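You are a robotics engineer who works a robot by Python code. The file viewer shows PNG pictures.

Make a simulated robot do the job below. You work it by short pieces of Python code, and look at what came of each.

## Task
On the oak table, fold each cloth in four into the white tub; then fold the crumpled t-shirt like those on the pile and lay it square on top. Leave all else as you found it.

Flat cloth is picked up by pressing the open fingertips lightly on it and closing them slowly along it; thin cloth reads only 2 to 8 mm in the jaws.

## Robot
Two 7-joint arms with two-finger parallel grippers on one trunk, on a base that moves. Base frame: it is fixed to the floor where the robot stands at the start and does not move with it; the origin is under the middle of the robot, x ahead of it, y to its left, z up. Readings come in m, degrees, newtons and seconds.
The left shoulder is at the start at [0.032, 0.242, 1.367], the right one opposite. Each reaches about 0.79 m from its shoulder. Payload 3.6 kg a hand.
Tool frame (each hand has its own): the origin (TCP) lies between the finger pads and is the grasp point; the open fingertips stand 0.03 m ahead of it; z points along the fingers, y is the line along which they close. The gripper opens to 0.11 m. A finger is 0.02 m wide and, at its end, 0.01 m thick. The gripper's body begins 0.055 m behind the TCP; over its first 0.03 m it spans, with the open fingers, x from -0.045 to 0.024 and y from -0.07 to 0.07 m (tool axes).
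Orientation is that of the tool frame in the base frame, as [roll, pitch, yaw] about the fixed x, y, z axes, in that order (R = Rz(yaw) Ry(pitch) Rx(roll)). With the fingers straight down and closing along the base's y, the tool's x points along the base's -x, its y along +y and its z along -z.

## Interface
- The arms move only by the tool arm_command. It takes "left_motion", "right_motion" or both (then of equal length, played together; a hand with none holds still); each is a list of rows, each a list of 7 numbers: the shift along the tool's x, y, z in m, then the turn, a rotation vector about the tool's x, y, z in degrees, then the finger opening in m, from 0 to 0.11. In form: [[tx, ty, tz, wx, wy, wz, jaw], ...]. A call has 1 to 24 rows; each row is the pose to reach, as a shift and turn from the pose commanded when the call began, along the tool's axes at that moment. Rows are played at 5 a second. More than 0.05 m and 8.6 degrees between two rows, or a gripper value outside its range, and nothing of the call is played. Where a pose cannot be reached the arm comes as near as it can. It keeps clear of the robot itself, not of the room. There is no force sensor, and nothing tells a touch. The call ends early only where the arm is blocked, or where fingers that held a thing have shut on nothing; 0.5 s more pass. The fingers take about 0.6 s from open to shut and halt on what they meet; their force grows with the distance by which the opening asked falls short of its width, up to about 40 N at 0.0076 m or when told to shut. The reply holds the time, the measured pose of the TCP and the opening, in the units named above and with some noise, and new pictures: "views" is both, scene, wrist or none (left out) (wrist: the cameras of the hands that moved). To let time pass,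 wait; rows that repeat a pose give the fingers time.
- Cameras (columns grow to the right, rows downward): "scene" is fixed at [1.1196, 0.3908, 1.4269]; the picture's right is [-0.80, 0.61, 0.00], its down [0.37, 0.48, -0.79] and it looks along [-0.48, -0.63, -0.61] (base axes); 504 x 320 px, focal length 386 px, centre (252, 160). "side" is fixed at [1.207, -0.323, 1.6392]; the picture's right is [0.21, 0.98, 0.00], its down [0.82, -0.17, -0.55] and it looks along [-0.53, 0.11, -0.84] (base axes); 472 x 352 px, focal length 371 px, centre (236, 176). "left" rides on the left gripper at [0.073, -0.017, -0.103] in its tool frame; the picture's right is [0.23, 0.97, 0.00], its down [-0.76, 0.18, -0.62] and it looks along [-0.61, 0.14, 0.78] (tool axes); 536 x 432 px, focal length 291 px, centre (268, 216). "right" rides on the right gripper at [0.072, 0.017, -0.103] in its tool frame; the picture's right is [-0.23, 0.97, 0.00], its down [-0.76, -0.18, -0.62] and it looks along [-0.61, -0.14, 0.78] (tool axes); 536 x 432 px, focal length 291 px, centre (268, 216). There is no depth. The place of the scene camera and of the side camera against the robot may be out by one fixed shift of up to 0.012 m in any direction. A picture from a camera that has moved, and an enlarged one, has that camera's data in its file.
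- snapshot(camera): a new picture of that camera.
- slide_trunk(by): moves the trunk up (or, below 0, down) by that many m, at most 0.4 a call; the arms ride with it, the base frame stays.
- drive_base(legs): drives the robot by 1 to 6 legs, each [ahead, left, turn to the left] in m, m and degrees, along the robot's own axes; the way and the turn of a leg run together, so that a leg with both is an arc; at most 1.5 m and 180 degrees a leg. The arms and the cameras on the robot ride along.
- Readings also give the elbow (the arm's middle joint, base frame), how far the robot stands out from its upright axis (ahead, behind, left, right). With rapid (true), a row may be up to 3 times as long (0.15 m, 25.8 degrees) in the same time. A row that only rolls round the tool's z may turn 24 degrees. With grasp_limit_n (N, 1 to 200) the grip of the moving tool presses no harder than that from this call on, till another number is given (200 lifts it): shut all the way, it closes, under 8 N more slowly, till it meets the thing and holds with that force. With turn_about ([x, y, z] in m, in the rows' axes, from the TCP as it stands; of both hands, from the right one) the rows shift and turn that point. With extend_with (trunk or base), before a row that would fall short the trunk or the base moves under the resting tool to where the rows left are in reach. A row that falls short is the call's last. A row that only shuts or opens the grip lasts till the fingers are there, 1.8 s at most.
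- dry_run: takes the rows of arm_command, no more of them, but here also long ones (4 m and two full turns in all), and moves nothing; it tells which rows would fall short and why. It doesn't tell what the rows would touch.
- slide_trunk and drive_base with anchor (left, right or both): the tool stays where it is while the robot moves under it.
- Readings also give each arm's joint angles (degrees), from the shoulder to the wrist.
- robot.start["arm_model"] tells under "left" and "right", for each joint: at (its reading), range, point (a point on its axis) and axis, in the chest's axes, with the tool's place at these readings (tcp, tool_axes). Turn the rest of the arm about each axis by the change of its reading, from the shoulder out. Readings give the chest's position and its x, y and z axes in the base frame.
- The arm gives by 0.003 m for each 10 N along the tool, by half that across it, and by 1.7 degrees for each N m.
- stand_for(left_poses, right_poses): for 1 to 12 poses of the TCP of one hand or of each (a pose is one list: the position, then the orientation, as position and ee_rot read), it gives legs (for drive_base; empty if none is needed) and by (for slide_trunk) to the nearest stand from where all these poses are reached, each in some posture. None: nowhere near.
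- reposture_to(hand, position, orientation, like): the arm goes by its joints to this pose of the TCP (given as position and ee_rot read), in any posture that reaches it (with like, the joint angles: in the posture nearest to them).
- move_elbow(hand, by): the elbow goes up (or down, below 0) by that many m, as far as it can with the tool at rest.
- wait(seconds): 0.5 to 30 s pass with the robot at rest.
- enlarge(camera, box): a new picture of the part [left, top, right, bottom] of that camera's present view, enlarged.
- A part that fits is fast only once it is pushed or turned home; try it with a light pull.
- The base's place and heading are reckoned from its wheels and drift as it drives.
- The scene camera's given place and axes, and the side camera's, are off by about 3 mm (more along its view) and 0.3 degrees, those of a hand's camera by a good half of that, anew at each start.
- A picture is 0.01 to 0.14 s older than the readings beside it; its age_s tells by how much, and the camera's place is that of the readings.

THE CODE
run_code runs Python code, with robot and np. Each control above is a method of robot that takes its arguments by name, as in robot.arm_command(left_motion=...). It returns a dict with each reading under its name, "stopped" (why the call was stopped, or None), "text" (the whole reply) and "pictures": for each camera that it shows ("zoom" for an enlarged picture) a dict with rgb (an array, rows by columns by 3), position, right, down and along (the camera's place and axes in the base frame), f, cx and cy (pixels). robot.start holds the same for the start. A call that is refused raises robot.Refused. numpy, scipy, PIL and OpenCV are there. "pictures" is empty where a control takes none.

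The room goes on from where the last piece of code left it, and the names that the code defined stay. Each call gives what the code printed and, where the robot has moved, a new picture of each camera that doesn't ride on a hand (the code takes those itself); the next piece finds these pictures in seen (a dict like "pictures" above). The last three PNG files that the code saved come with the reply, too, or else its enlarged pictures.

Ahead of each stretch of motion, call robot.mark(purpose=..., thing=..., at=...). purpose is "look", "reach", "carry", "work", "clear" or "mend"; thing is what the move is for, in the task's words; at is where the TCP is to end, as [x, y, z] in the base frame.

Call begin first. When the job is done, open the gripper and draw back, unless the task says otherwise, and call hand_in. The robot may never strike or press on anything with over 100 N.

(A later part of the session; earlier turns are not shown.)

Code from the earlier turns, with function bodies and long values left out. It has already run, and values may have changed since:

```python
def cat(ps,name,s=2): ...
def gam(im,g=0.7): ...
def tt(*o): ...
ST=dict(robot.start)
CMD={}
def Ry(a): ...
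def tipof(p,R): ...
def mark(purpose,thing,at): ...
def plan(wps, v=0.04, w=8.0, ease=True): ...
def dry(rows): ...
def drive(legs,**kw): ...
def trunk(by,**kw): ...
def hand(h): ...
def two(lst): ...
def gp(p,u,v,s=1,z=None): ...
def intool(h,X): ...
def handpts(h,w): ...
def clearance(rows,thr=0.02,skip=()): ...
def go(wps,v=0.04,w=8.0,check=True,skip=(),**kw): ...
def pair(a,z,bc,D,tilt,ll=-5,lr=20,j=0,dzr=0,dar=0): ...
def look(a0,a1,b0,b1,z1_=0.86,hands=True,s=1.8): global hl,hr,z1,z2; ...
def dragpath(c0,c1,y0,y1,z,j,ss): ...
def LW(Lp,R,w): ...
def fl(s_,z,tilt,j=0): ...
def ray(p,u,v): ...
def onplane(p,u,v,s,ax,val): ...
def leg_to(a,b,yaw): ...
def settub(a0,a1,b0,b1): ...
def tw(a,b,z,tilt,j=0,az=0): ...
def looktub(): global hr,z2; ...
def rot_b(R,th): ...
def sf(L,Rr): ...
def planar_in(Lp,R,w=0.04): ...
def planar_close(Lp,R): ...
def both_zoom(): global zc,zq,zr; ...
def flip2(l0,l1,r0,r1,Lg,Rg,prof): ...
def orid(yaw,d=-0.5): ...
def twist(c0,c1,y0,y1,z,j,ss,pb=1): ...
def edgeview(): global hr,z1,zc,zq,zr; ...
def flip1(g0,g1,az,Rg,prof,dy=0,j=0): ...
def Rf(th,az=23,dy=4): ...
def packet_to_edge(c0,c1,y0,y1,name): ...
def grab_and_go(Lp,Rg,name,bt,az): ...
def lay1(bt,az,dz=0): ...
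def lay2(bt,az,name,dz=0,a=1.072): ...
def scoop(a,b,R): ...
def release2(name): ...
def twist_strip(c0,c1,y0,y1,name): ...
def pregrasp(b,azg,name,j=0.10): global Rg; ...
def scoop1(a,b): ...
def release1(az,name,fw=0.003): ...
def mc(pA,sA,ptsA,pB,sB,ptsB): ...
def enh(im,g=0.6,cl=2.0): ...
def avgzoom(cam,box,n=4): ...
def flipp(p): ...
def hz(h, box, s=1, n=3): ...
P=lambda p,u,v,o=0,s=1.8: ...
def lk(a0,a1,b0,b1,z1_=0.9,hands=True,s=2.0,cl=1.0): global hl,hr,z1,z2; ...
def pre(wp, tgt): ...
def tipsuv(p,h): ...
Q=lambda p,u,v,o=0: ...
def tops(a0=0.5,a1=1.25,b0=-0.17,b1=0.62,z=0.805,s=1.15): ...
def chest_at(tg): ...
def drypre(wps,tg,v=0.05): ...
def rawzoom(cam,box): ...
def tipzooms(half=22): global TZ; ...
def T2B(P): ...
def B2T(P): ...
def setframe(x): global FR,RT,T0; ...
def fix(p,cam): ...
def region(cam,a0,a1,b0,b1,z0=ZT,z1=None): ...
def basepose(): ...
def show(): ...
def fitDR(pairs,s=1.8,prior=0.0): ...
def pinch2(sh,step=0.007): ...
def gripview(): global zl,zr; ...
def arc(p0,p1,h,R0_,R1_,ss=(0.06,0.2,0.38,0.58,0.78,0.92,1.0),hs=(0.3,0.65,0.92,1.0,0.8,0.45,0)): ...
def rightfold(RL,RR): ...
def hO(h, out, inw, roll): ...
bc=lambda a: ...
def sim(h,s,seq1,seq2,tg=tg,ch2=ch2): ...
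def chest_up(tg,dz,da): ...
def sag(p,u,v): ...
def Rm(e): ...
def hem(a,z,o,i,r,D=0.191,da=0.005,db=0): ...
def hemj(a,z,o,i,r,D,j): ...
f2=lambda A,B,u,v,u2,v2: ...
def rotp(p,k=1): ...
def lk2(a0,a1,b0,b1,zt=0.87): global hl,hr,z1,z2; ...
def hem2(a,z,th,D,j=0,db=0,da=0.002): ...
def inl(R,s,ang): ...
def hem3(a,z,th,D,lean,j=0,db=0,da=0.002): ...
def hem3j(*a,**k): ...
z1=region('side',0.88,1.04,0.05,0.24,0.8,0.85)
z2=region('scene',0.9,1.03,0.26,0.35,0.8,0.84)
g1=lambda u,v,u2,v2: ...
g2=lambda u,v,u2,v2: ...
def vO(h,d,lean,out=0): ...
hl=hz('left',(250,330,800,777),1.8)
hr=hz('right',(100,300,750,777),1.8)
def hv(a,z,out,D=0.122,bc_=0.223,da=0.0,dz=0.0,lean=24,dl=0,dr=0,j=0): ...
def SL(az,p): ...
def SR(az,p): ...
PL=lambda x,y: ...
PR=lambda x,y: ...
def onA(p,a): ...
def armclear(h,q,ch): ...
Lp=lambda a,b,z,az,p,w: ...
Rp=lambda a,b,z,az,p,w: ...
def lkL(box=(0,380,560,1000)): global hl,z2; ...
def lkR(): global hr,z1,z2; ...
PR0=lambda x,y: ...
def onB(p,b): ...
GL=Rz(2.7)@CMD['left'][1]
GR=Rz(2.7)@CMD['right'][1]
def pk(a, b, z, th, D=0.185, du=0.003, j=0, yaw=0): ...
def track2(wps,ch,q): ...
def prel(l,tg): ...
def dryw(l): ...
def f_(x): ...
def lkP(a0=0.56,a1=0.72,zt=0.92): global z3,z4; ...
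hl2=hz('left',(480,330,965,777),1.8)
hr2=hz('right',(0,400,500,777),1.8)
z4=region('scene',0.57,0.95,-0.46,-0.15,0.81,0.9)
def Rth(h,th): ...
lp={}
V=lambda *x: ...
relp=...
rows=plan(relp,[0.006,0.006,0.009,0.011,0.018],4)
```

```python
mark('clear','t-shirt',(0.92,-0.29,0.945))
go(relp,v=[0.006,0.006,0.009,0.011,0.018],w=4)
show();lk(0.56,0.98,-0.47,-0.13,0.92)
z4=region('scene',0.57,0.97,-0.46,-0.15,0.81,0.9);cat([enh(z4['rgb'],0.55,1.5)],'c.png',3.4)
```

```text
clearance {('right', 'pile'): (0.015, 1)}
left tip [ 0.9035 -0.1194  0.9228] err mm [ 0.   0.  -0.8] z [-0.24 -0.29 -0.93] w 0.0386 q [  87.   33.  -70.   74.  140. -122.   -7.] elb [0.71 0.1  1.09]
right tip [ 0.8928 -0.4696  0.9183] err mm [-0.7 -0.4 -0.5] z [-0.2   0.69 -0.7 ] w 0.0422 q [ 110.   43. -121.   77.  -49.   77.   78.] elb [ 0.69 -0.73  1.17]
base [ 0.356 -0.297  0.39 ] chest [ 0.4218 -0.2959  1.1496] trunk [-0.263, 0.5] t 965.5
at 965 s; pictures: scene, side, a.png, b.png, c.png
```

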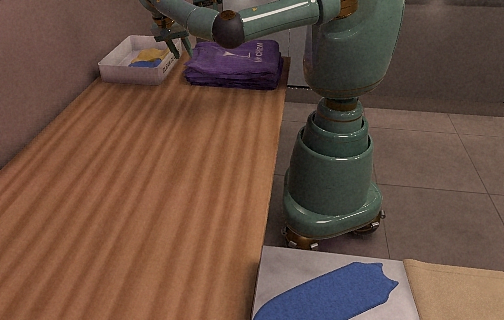

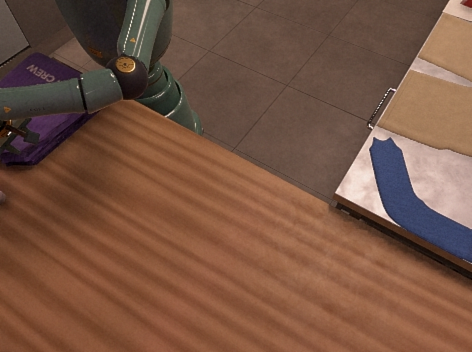

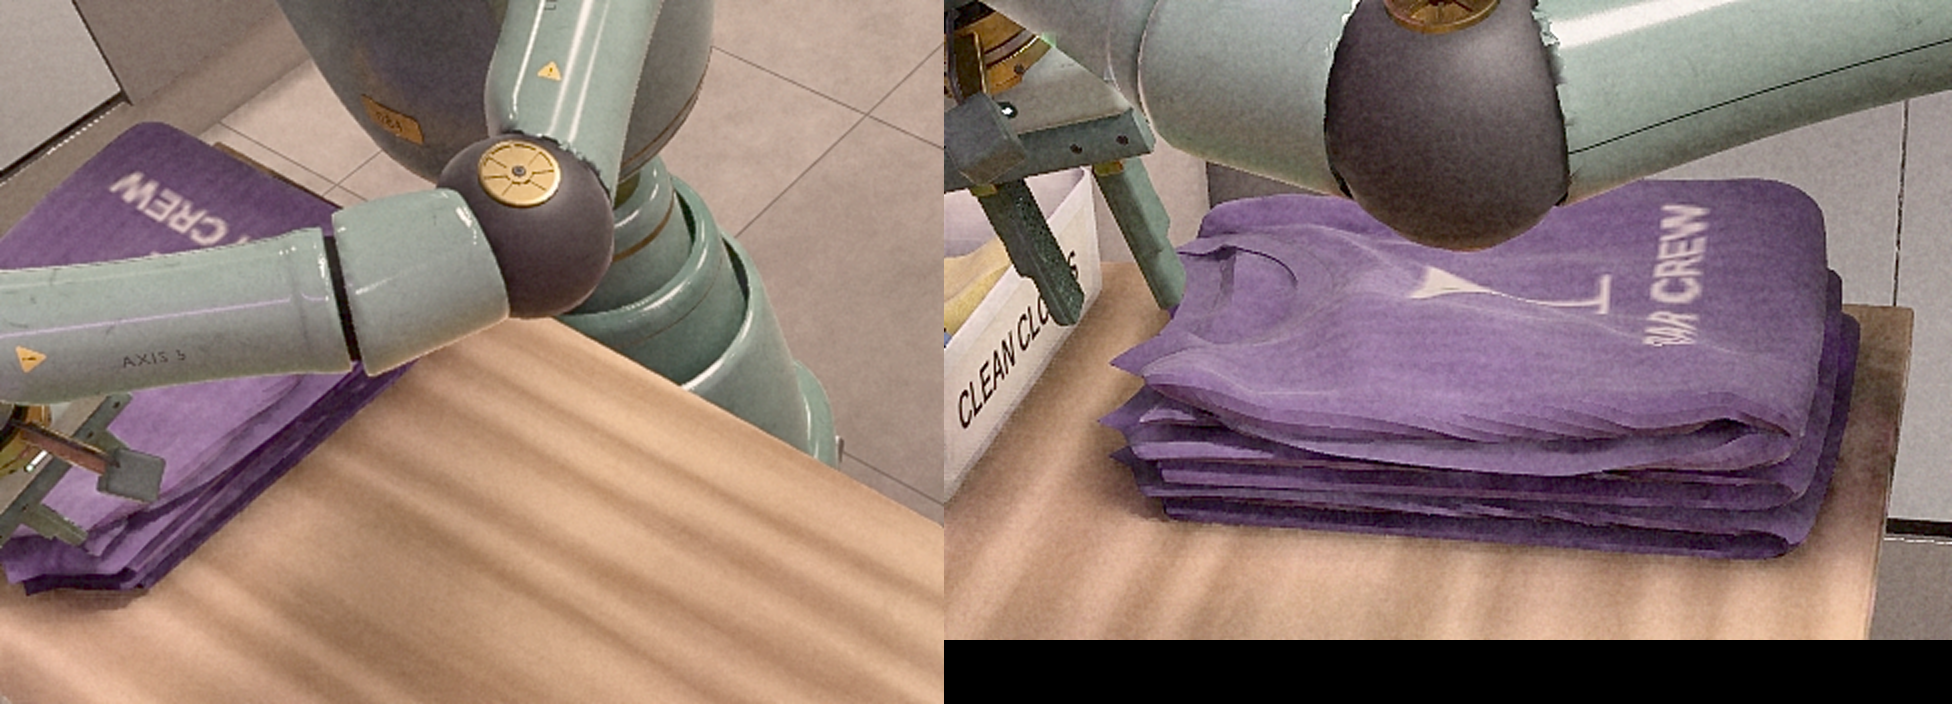

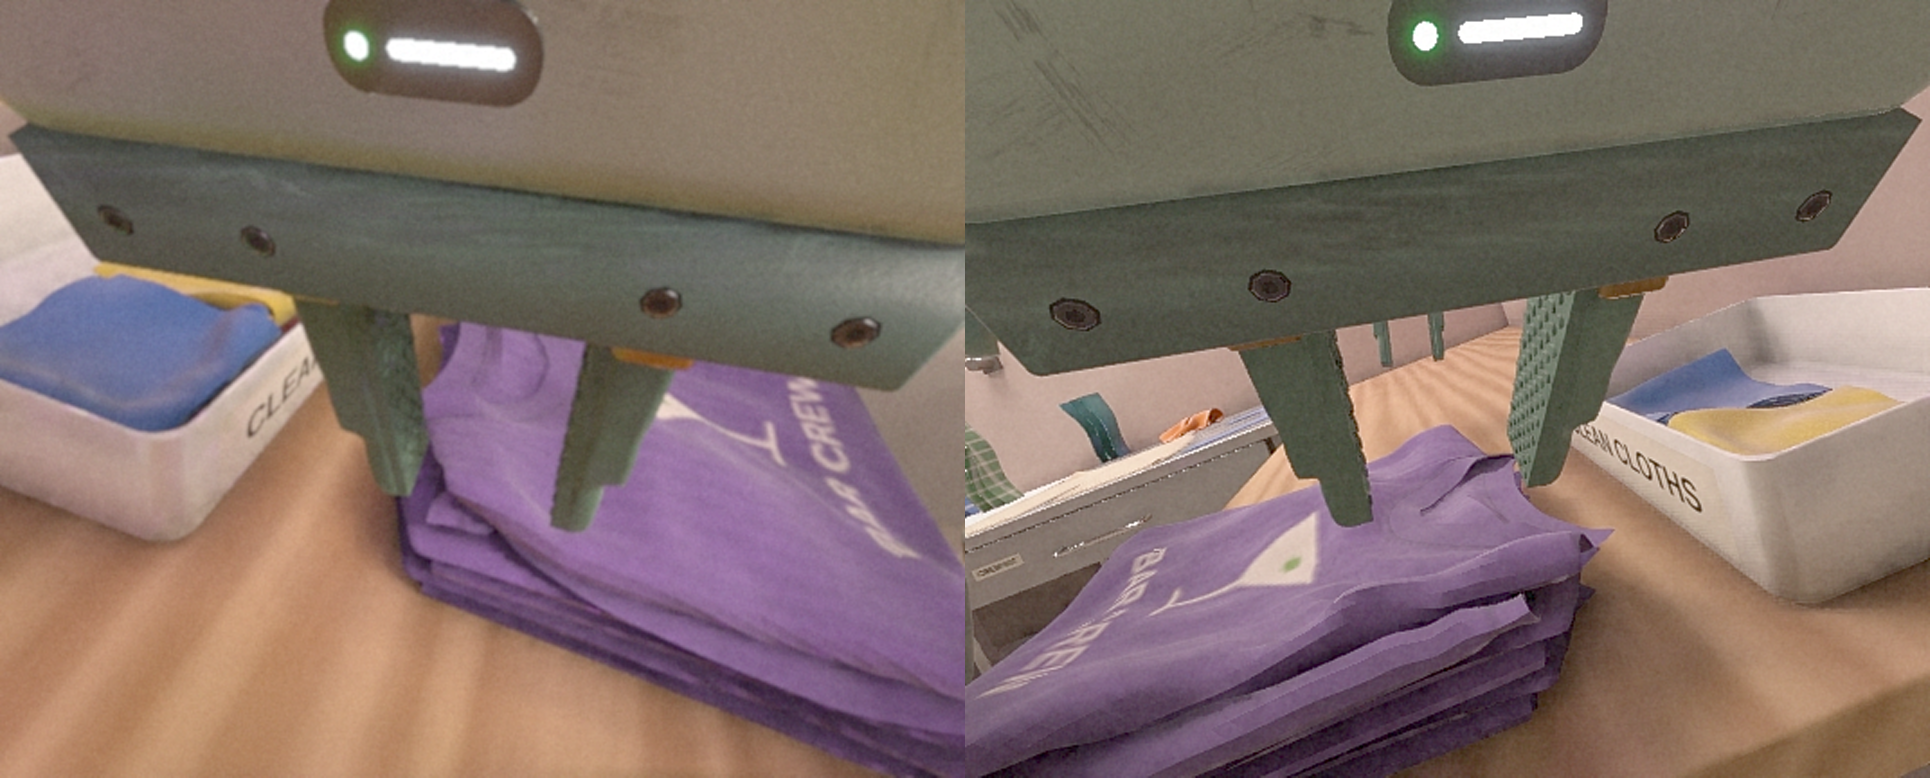

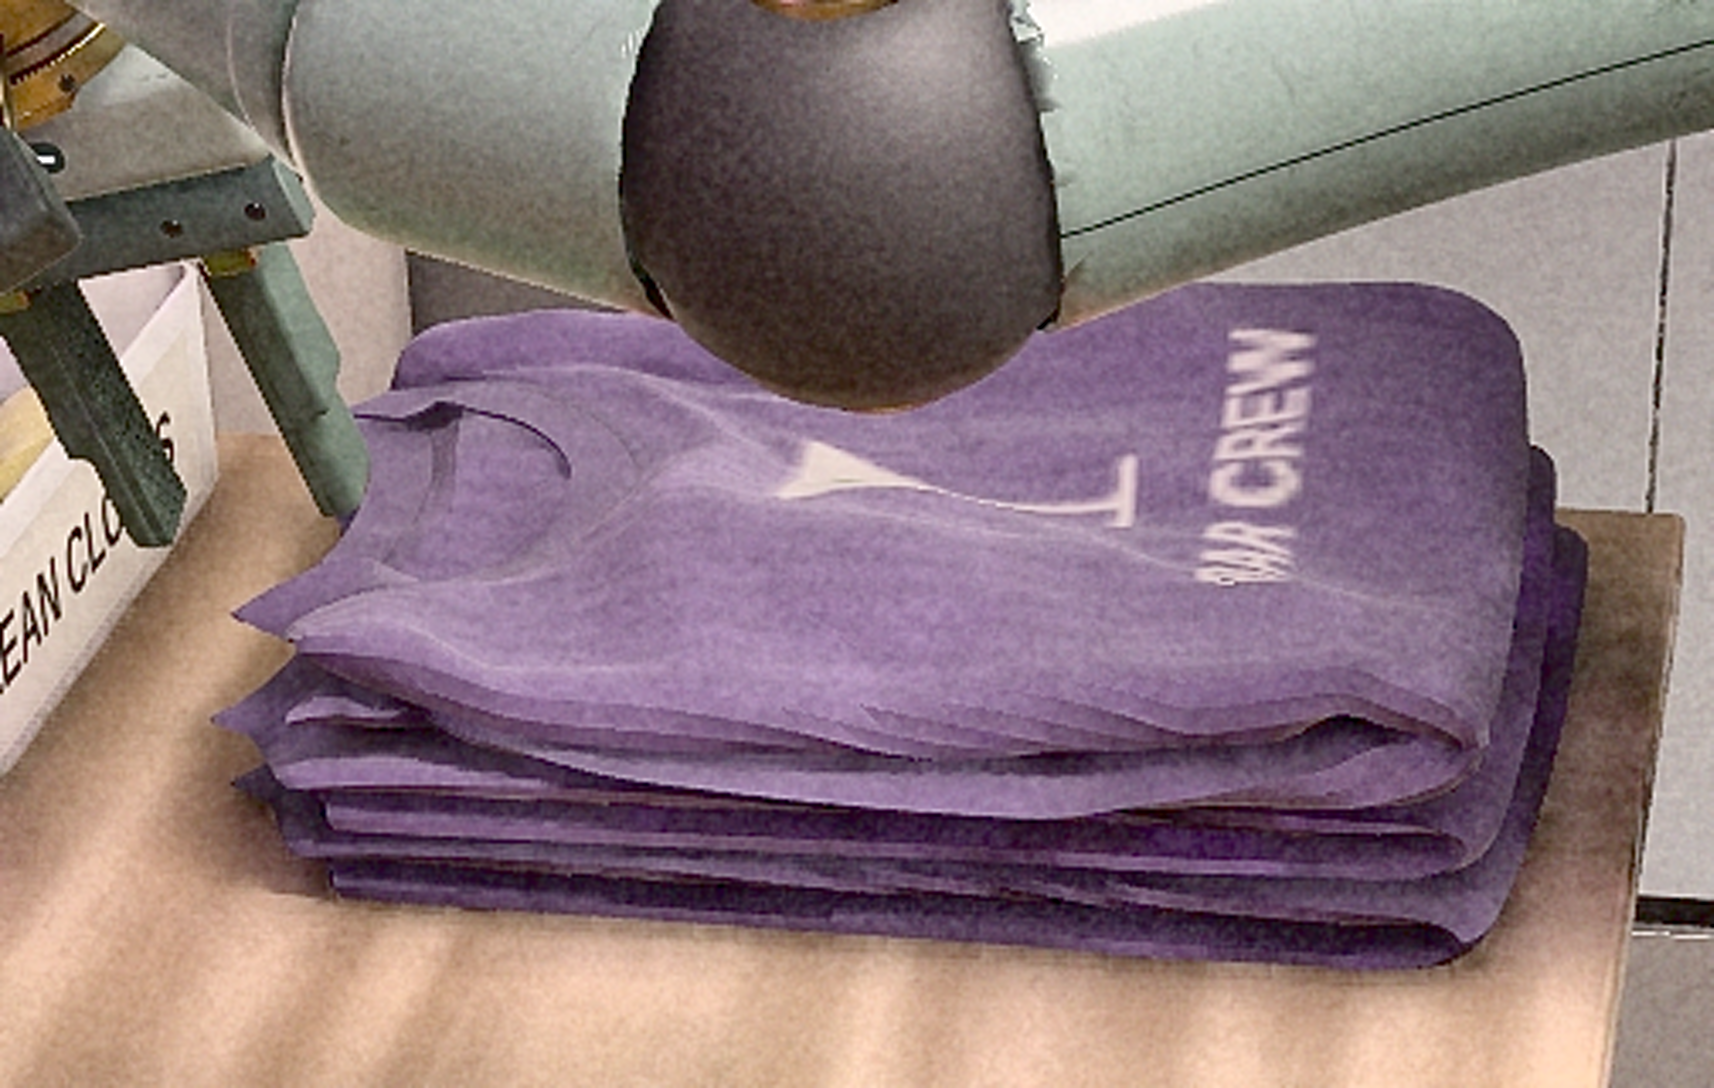

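```python
print('glass foot',tt(P(hl,770,443),P(hr,1175,605,965),P(z2,1603,295,944,2)))
print('W',tt(P(z2,1690,208,944,2),P(z1,125,182,0,2)))
print('B',tt(P(z2,1665,345,944,2),P(hl,895,552),P(hr,1150,548,965)))
print('L neck',tt(P(z2,1113,364,944,2),P(hr,1512,457,965)))
print('R neck',tt(P(z2,1178,248,944,2),P(hr,1614,530,965)))
print('L shoulder',tt(P(z2,1143,375,944,2),P(hr,1445,425,965)))
print('L hem',tt(P(z2,1140,420,944,2),P(hl,427,520)))
print('R fold',tt(P(z1,150,122,0,2),P(z2,1805,192,944,2)))
print('olive',gp(hr,1292-965,565,1.8,0.86),gp(hr,1292-965,565,1.8,0.85))
hl2=hz('left',(380,310,965,777),1.8);hr2=hz('right',(0,330,680,777),1.8)
cat([enh(hl2['rgb'],0.7,1.5)],'a.png',2.6);cat([enh(hr2['rgb'],0.55,1.5)],'b.png',2.8)
```

```text
glass foot (array([ 0.7138, -0.3141,  0.8568]), array([0.0031, 0.0006, 0.0027]))
W (array([ 0.6797, -0.3948,  0.8751]), array([0.0009, 0.0009]))
B (array([ 0.6708, -0.232 ,  0.8706]), array([0.0013, 0.0054, 0.0061]))
L neck (array([ 0.9422, -0.2377,  0.8403]), array([0.0048, 0.0048]))
R neck (array([ 0.9537, -0.3933,  0.8401]), array([0.001, 0.001]))
L shoulder (array([ 0.9053, -0.1694,  0.8667]), array([0.005, 0.005]))
L hem (array([ 0.9111, -0.156 ,  0.8512]), array([0.0018, 0.0018]))
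R fold (array([ 0.6229, -0.4363,  0.8717]), array([0.0001, 0.0001]))
olive [ 0.7914 -0.3333  0.86  ] [ 0.7815 -0.3066  0.85  ]
at 965 s; pictures: a.png, b.png
```

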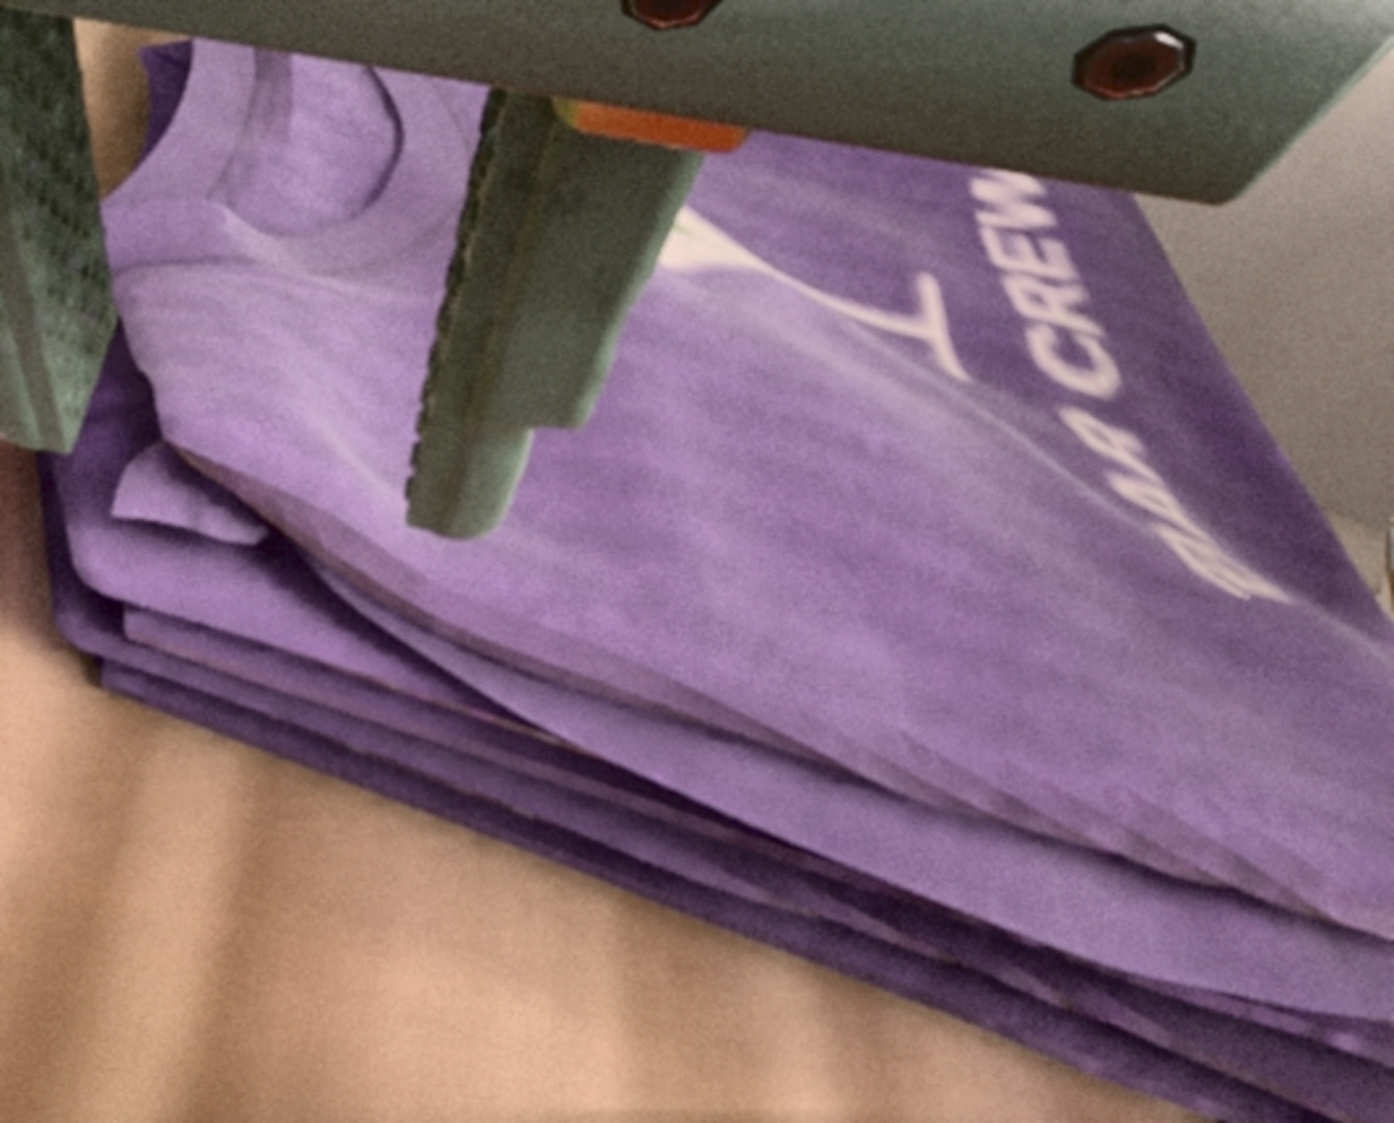

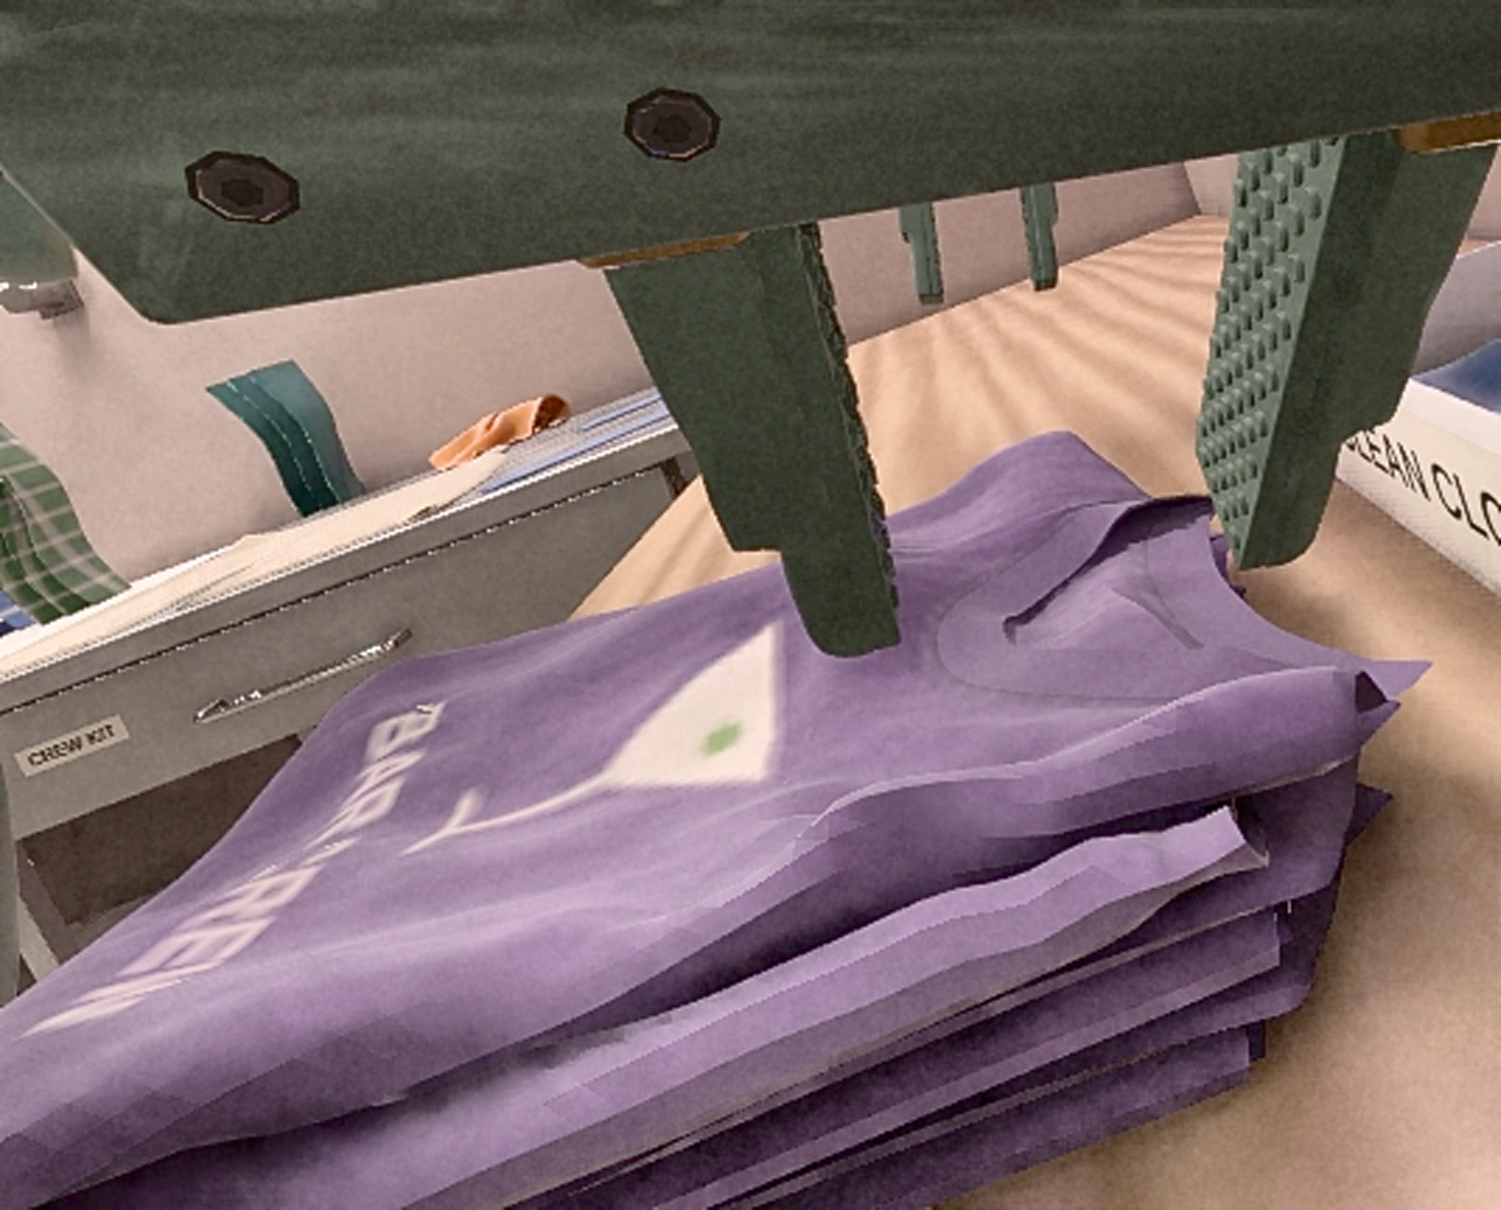

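```python
hl2=hz('left',(0,200,420,560),1.8);hr2=hz('right',(590,250,965,600),1.8)
cat([enh(hl2['rgb'],0.7,1.2),enh(hr2['rgb'],0.55,1.2)],'a.png',1.8)
z4=region('scene',1.0,1.24,-0.44,-0.13,0.8,0.88);cat([enh(z4['rgb'],0.55,1.2)],'b.png',2.4)
```

```text
at 965 s; pictures: a.png, b.png
```

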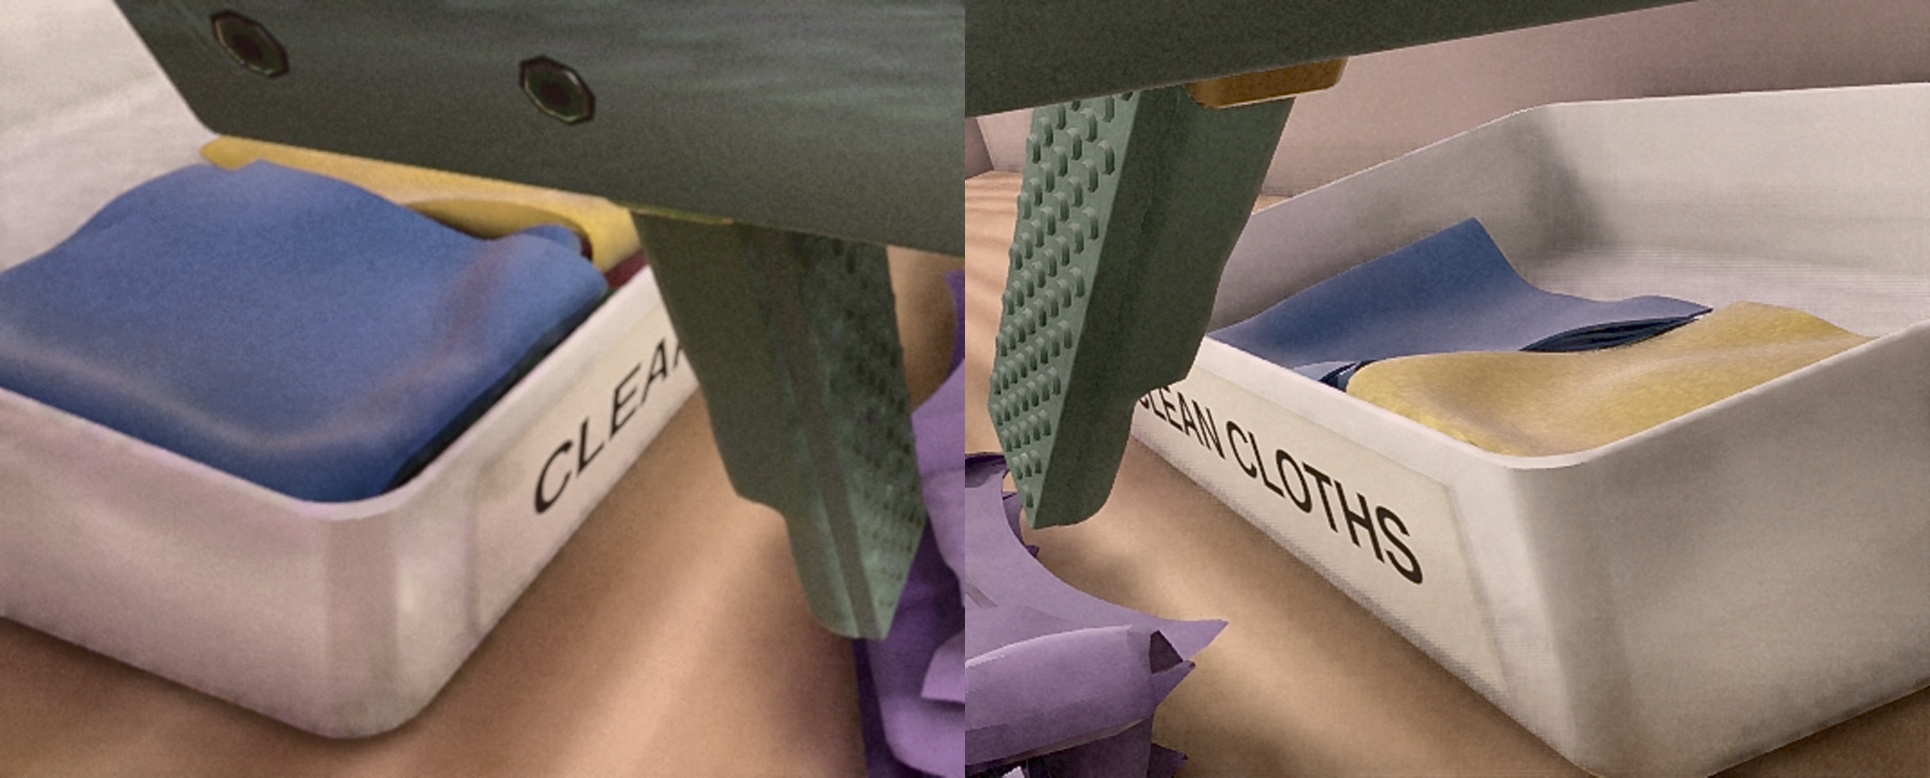

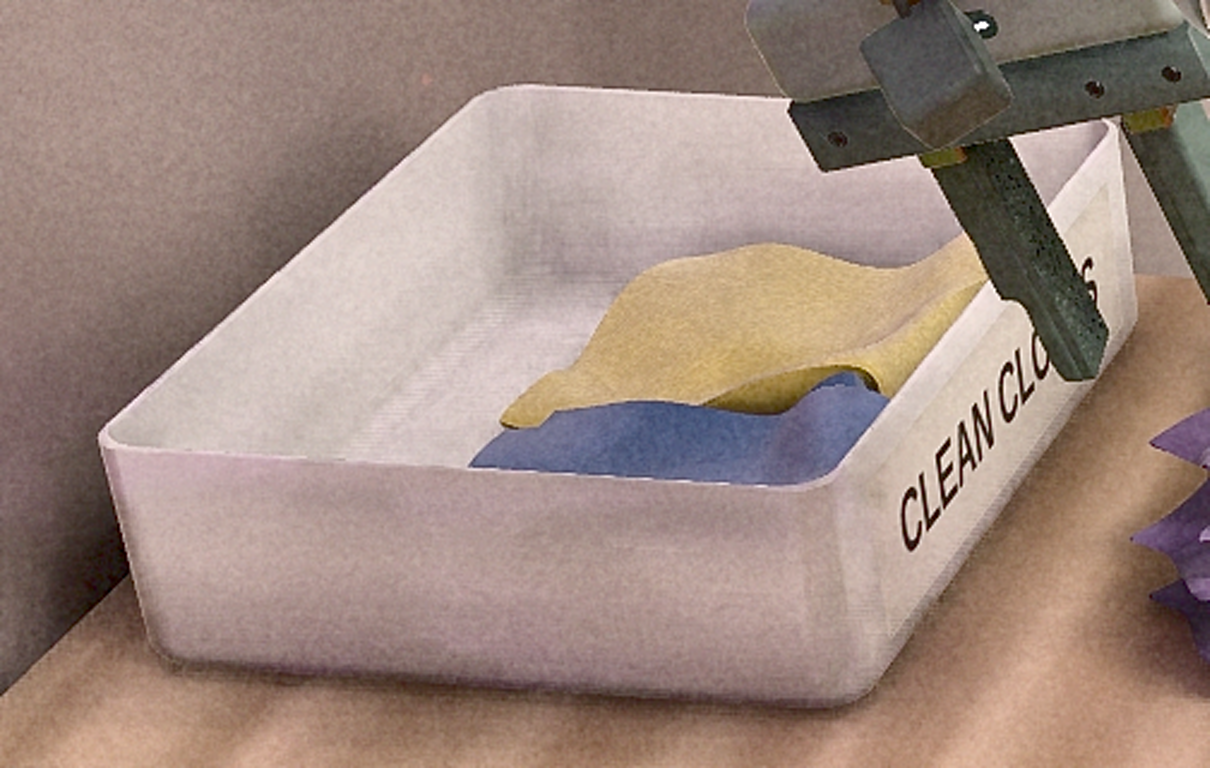

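```python
mark('clear','t-shirt',(0.62,-0.29,1.07))
trunk(0.12);drive([[-0.25,0,0]])
show()
z3=region('side',0.56,0.98,-0.48,-0.13,0.8,0.9);z4=region('scene',0.56,0.98,-0.48,-0.13,0.8,0.9)
cat([enh(z3['rgb'],0.5,1.2),enh(z4['rgb'],0.5,1.2)],'a.png',2)
tops(0.54,1.0,-0.52,-0.08,0.858,1.9)
```

```text
left tip [ 0.6491 -0.1211  1.0438] err mm [0. 0. 0.] z [-0.23 -0.3  -0.93] w 0.0386 q [  83.   27.  -70.   60.  139. -124.  -13.] elb [0.44 0.06 1.22]
right tip [ 0.639  -0.4709  1.0385] err mm [0. 0. 0.] z [-0.2   0.69 -0.7 ] w 0.0422 q [  93.   39. -102.   63.  -65.   90.   77.] elb [ 0.42 -0.71  1.25]
base [ 0.101 -0.297 -0.11 ] chest [ 0.132  -0.297   1.2692] trunk [-0.383, 0.38] t 969.5
at 970 s; pictures: scene, side, a.png, c.png
```

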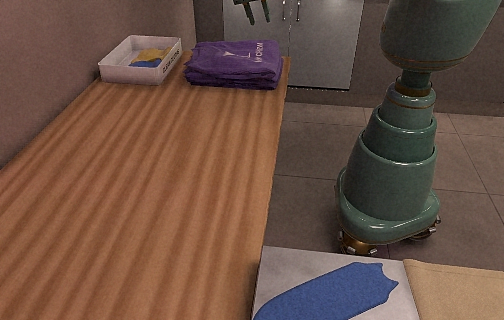

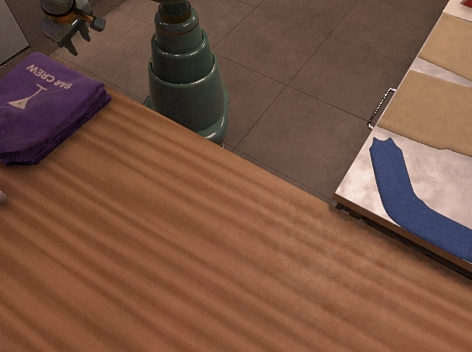

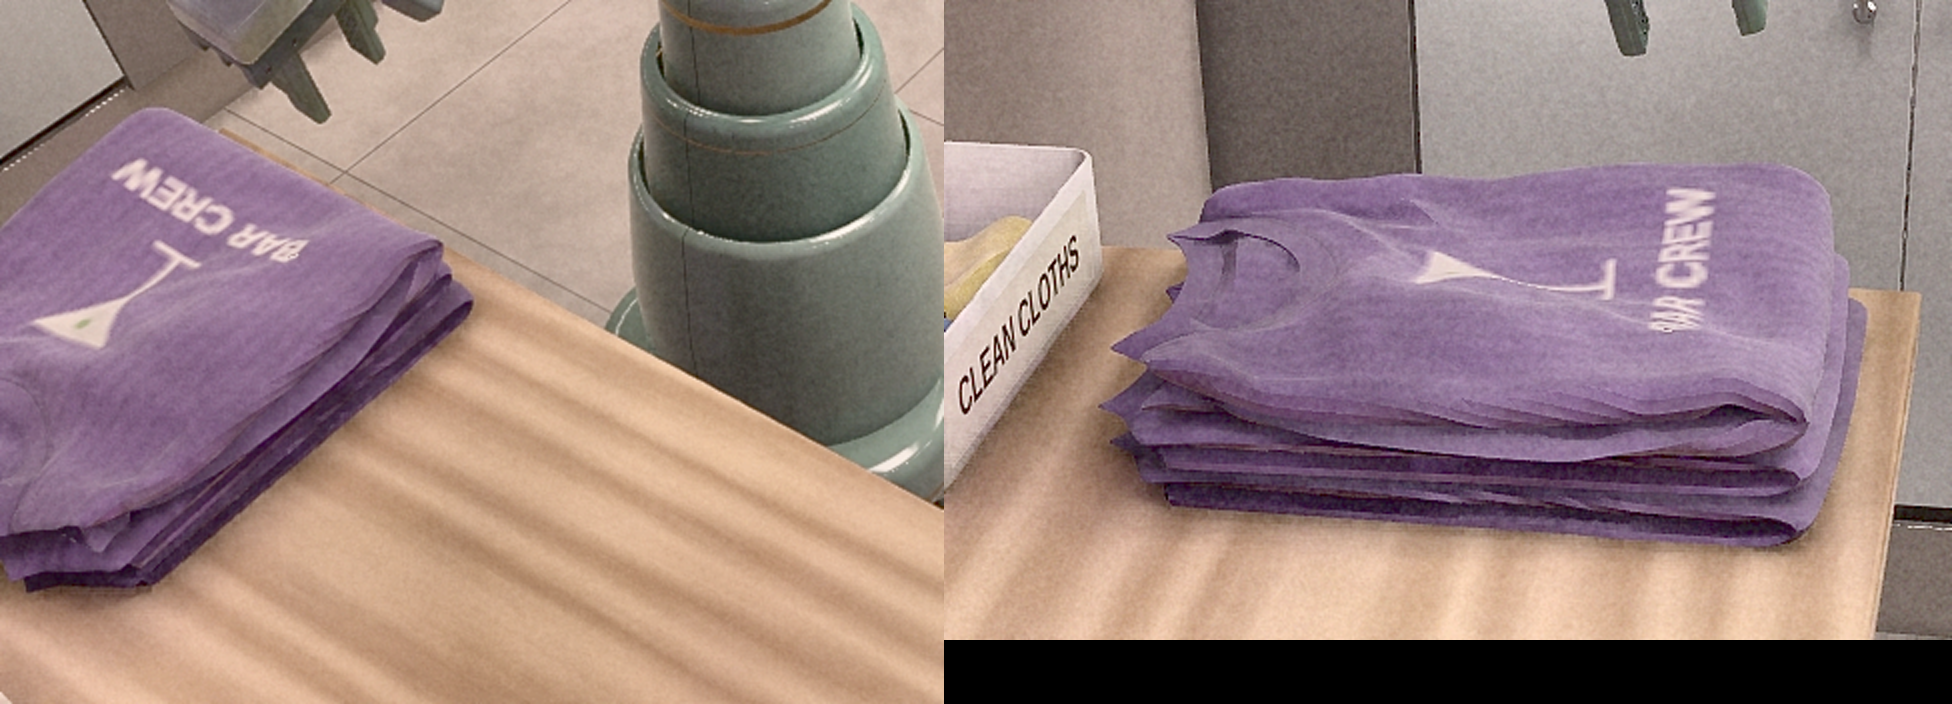

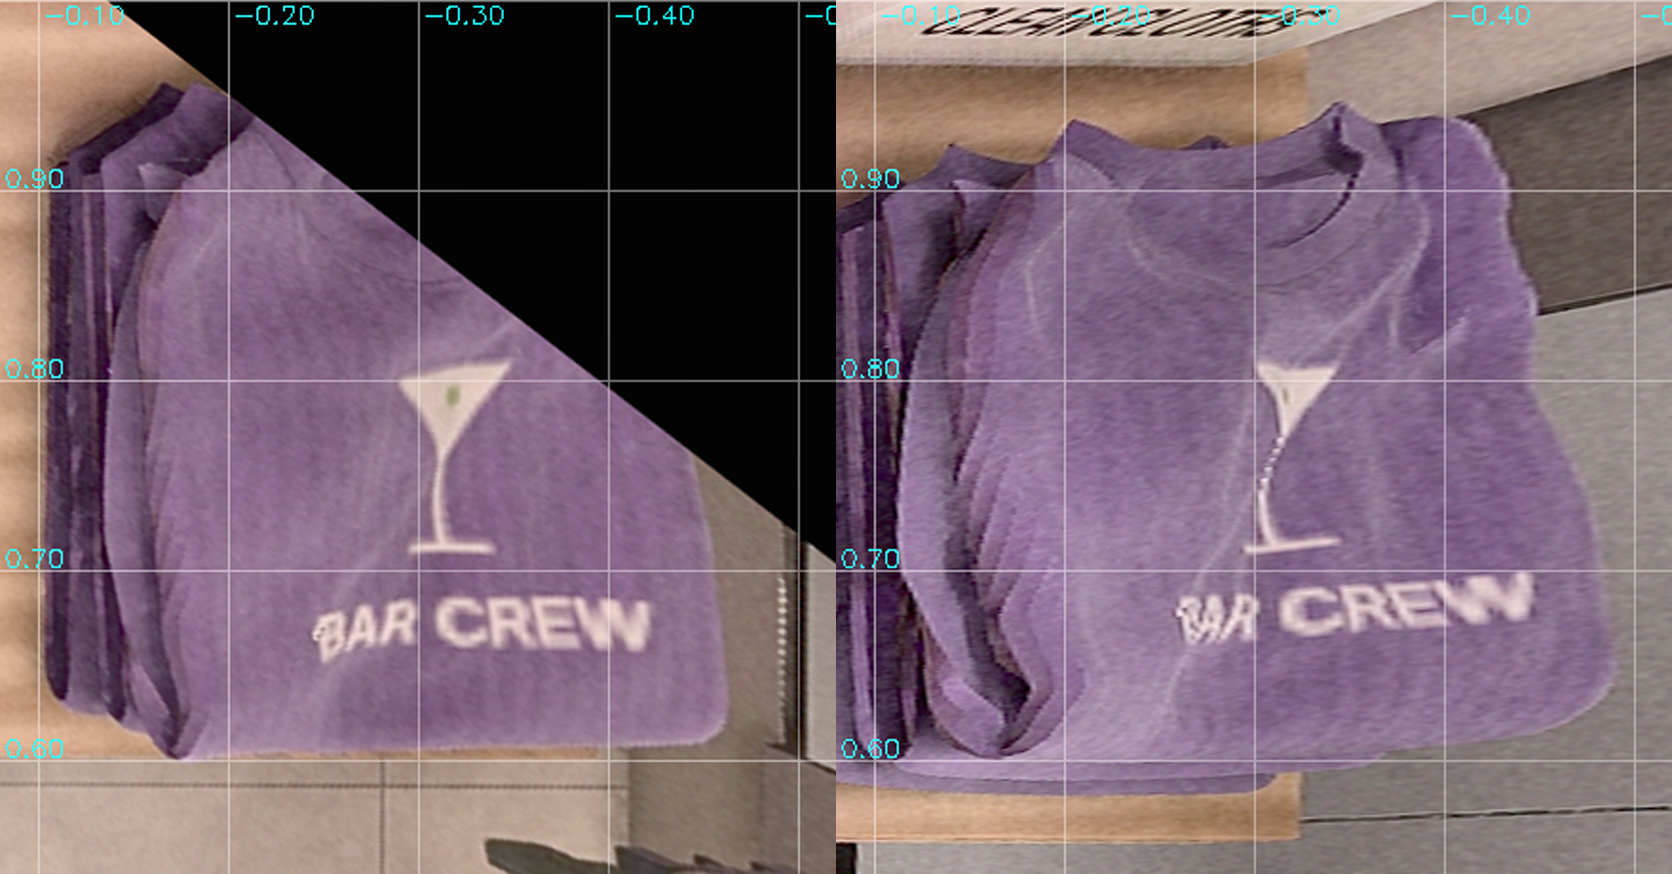

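```python
n1=robot.snapshot(camera='scene')['pictures']['scene'];n2=robot.snapshot(camera='side')['pictures']['side']
cat([gam(robot.start['pictures']['scene']['rgb'],0.7),gam(n1['rgb'],0.7)],'a.png',1.9)
cat([gam(robot.start['pictures']['side']['rgb'],0.7),gam(n2['rgb'],0.7)],'b.png',2.0)
hr=flipp(hand('right'));hl=flipp(hand('left'))
cat([gam(hl['rgb'],0.7),gam(hr['rgb'],0.6)],'c.png',1.8)
print('foot',tt(P(z3,178,256,0,2),P(z4,1610,279,944,2)),'fold L',tt(P(z3,443,243,0,2),P(z4,1806,418,944,2)),'low shirt L fold',tt(P(z3,472,302,0,2),P(z4,1797,532,944,2)))
print(ST['left_width'],ST['right_width'])
```

```text
foot (array([ 0.7128, -0.3136,  0.8599]), array([0.0006, 0.0006])) fold L (array([ 0.6022, -0.1668,  0.8601]), array([0.0002, 0.0002])) low shirt L fold (array([ 0.6034, -0.1579,  0.8078]), array([0.0002, 0.0002]))
0.0386 0.0422
at 970 s; pictures: a.png, b.png, c.png
```

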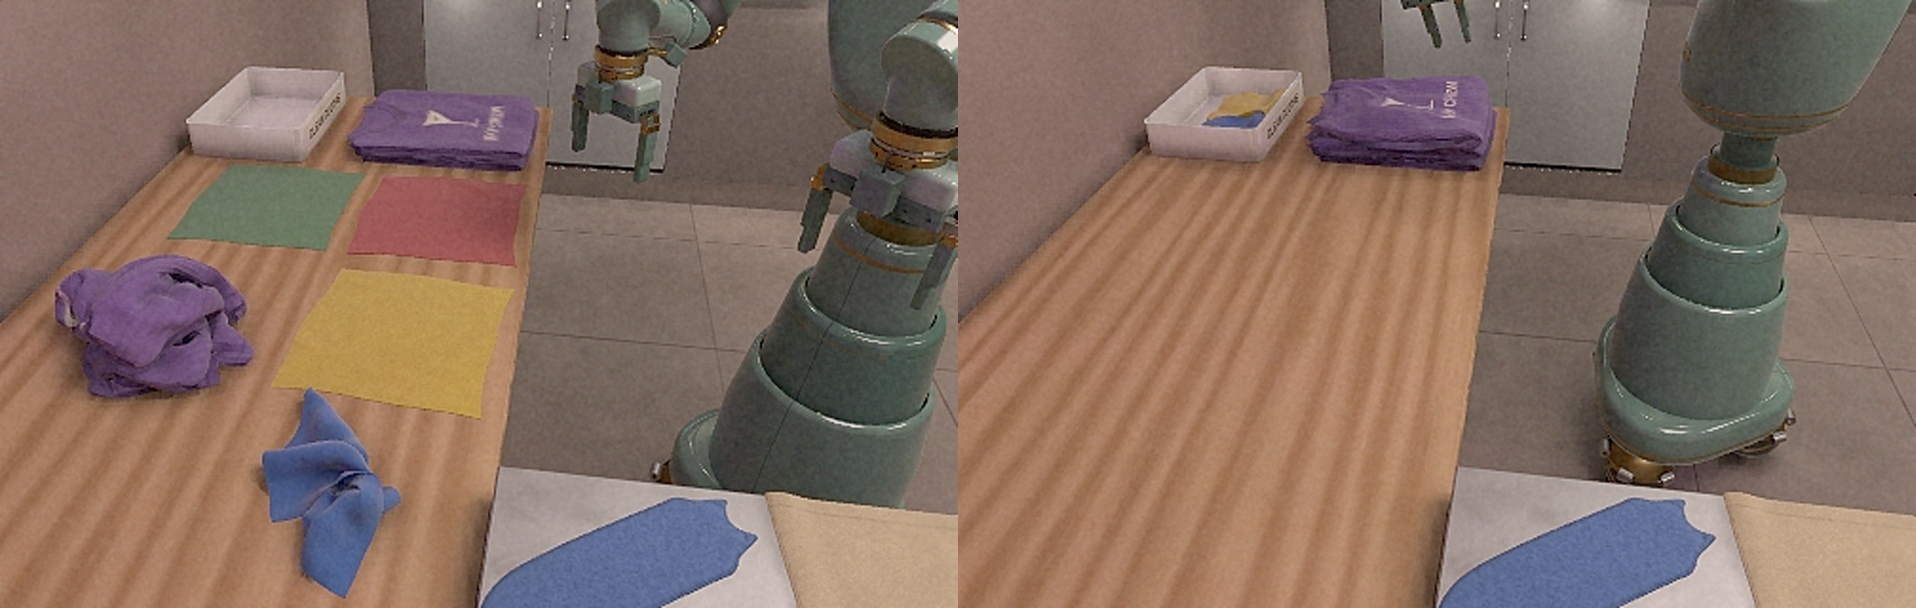

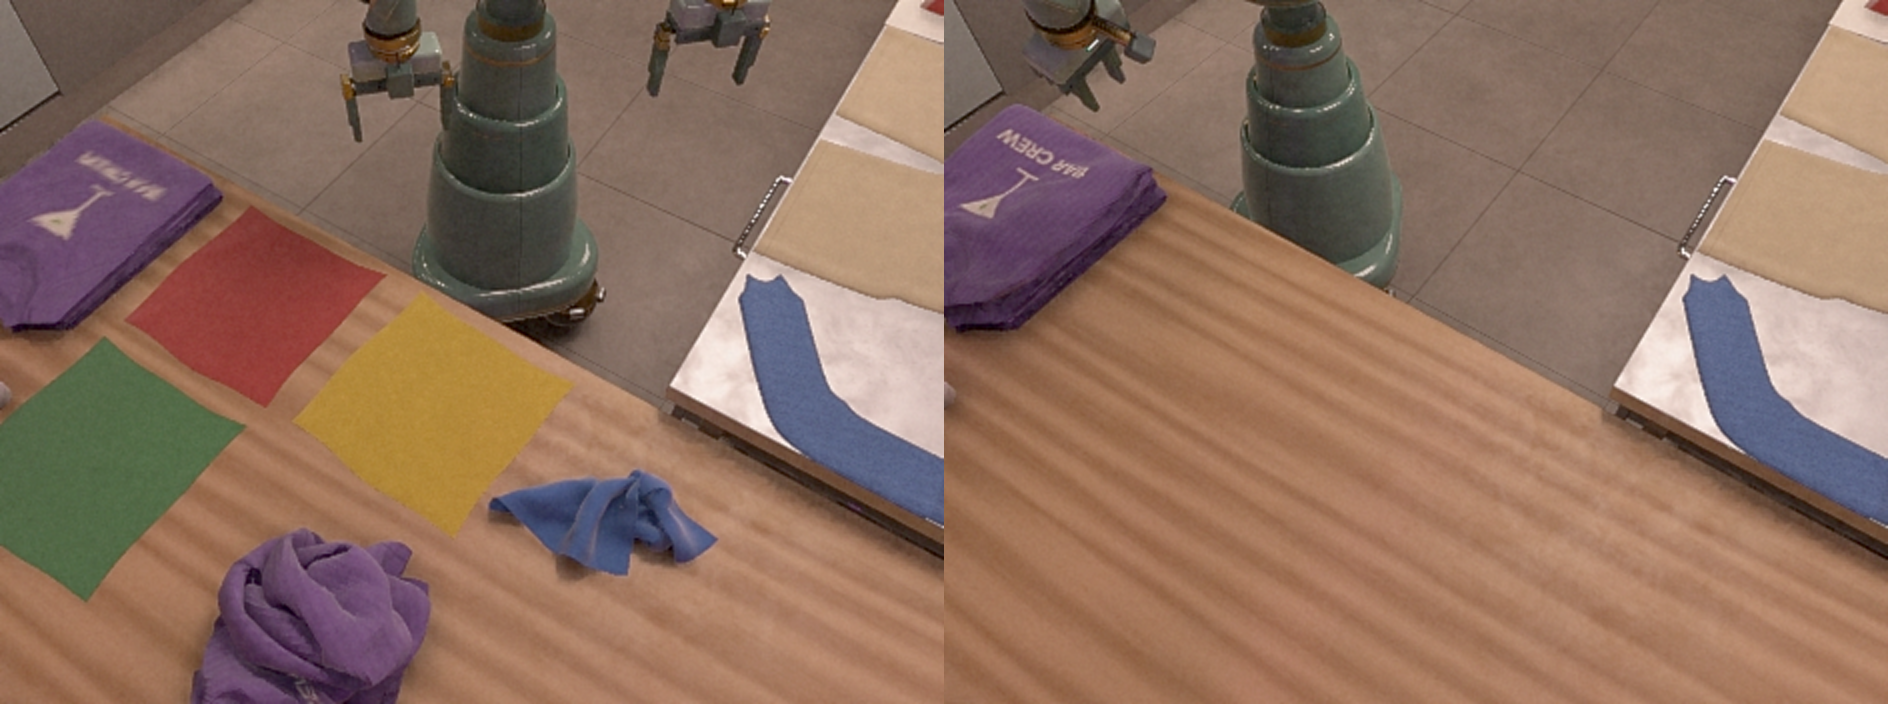

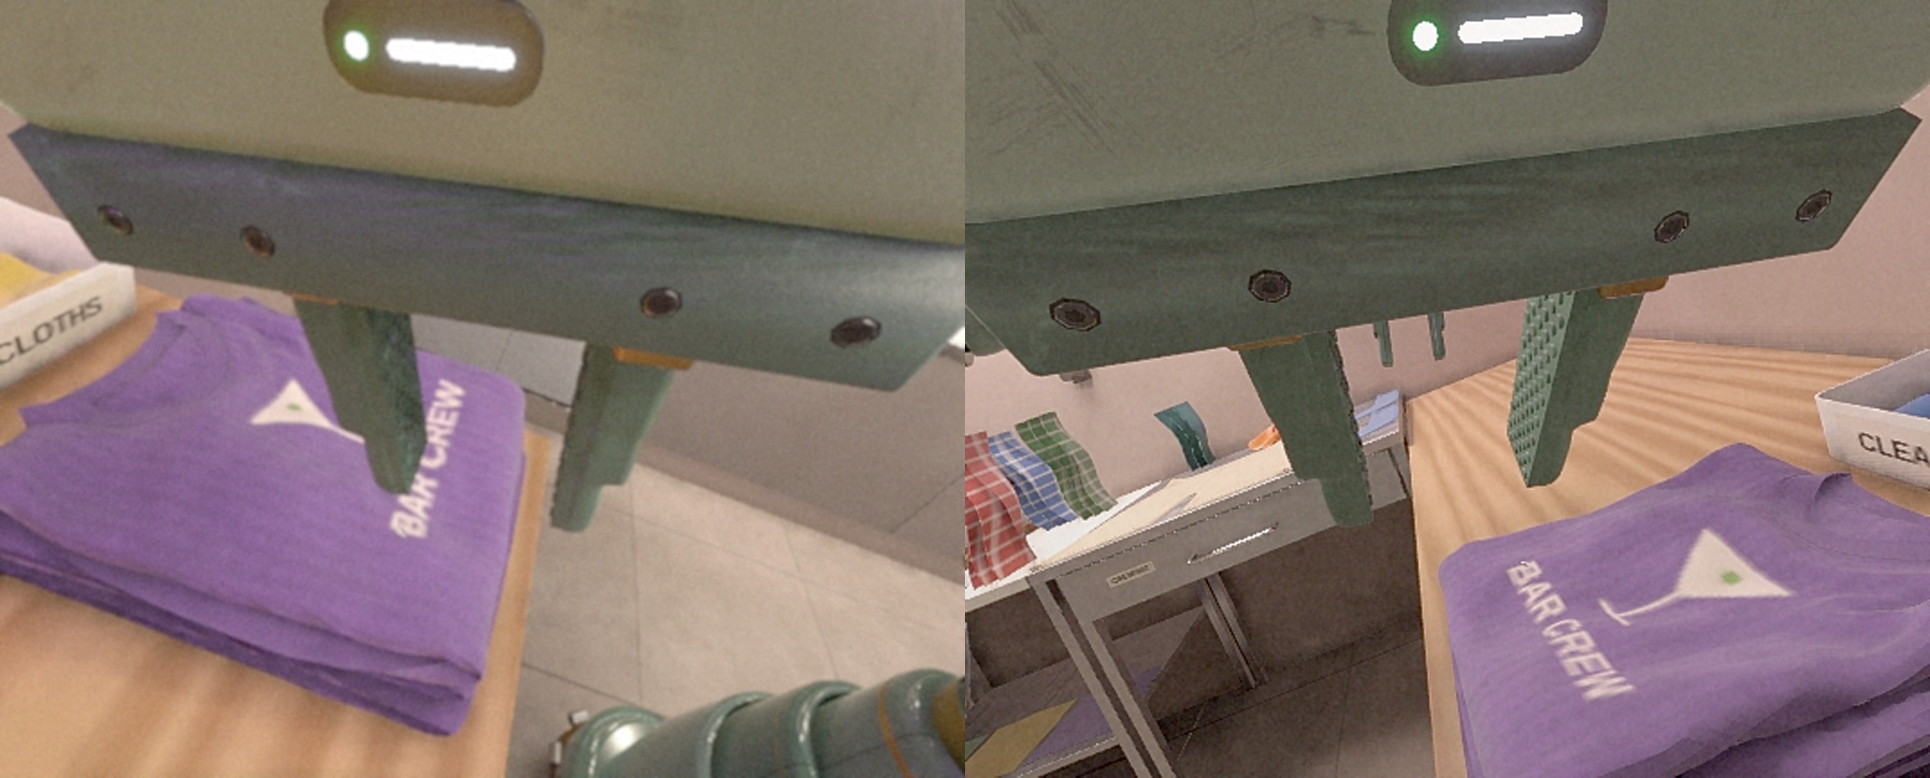

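Request:
hand_in()

```text
Handed in.
```

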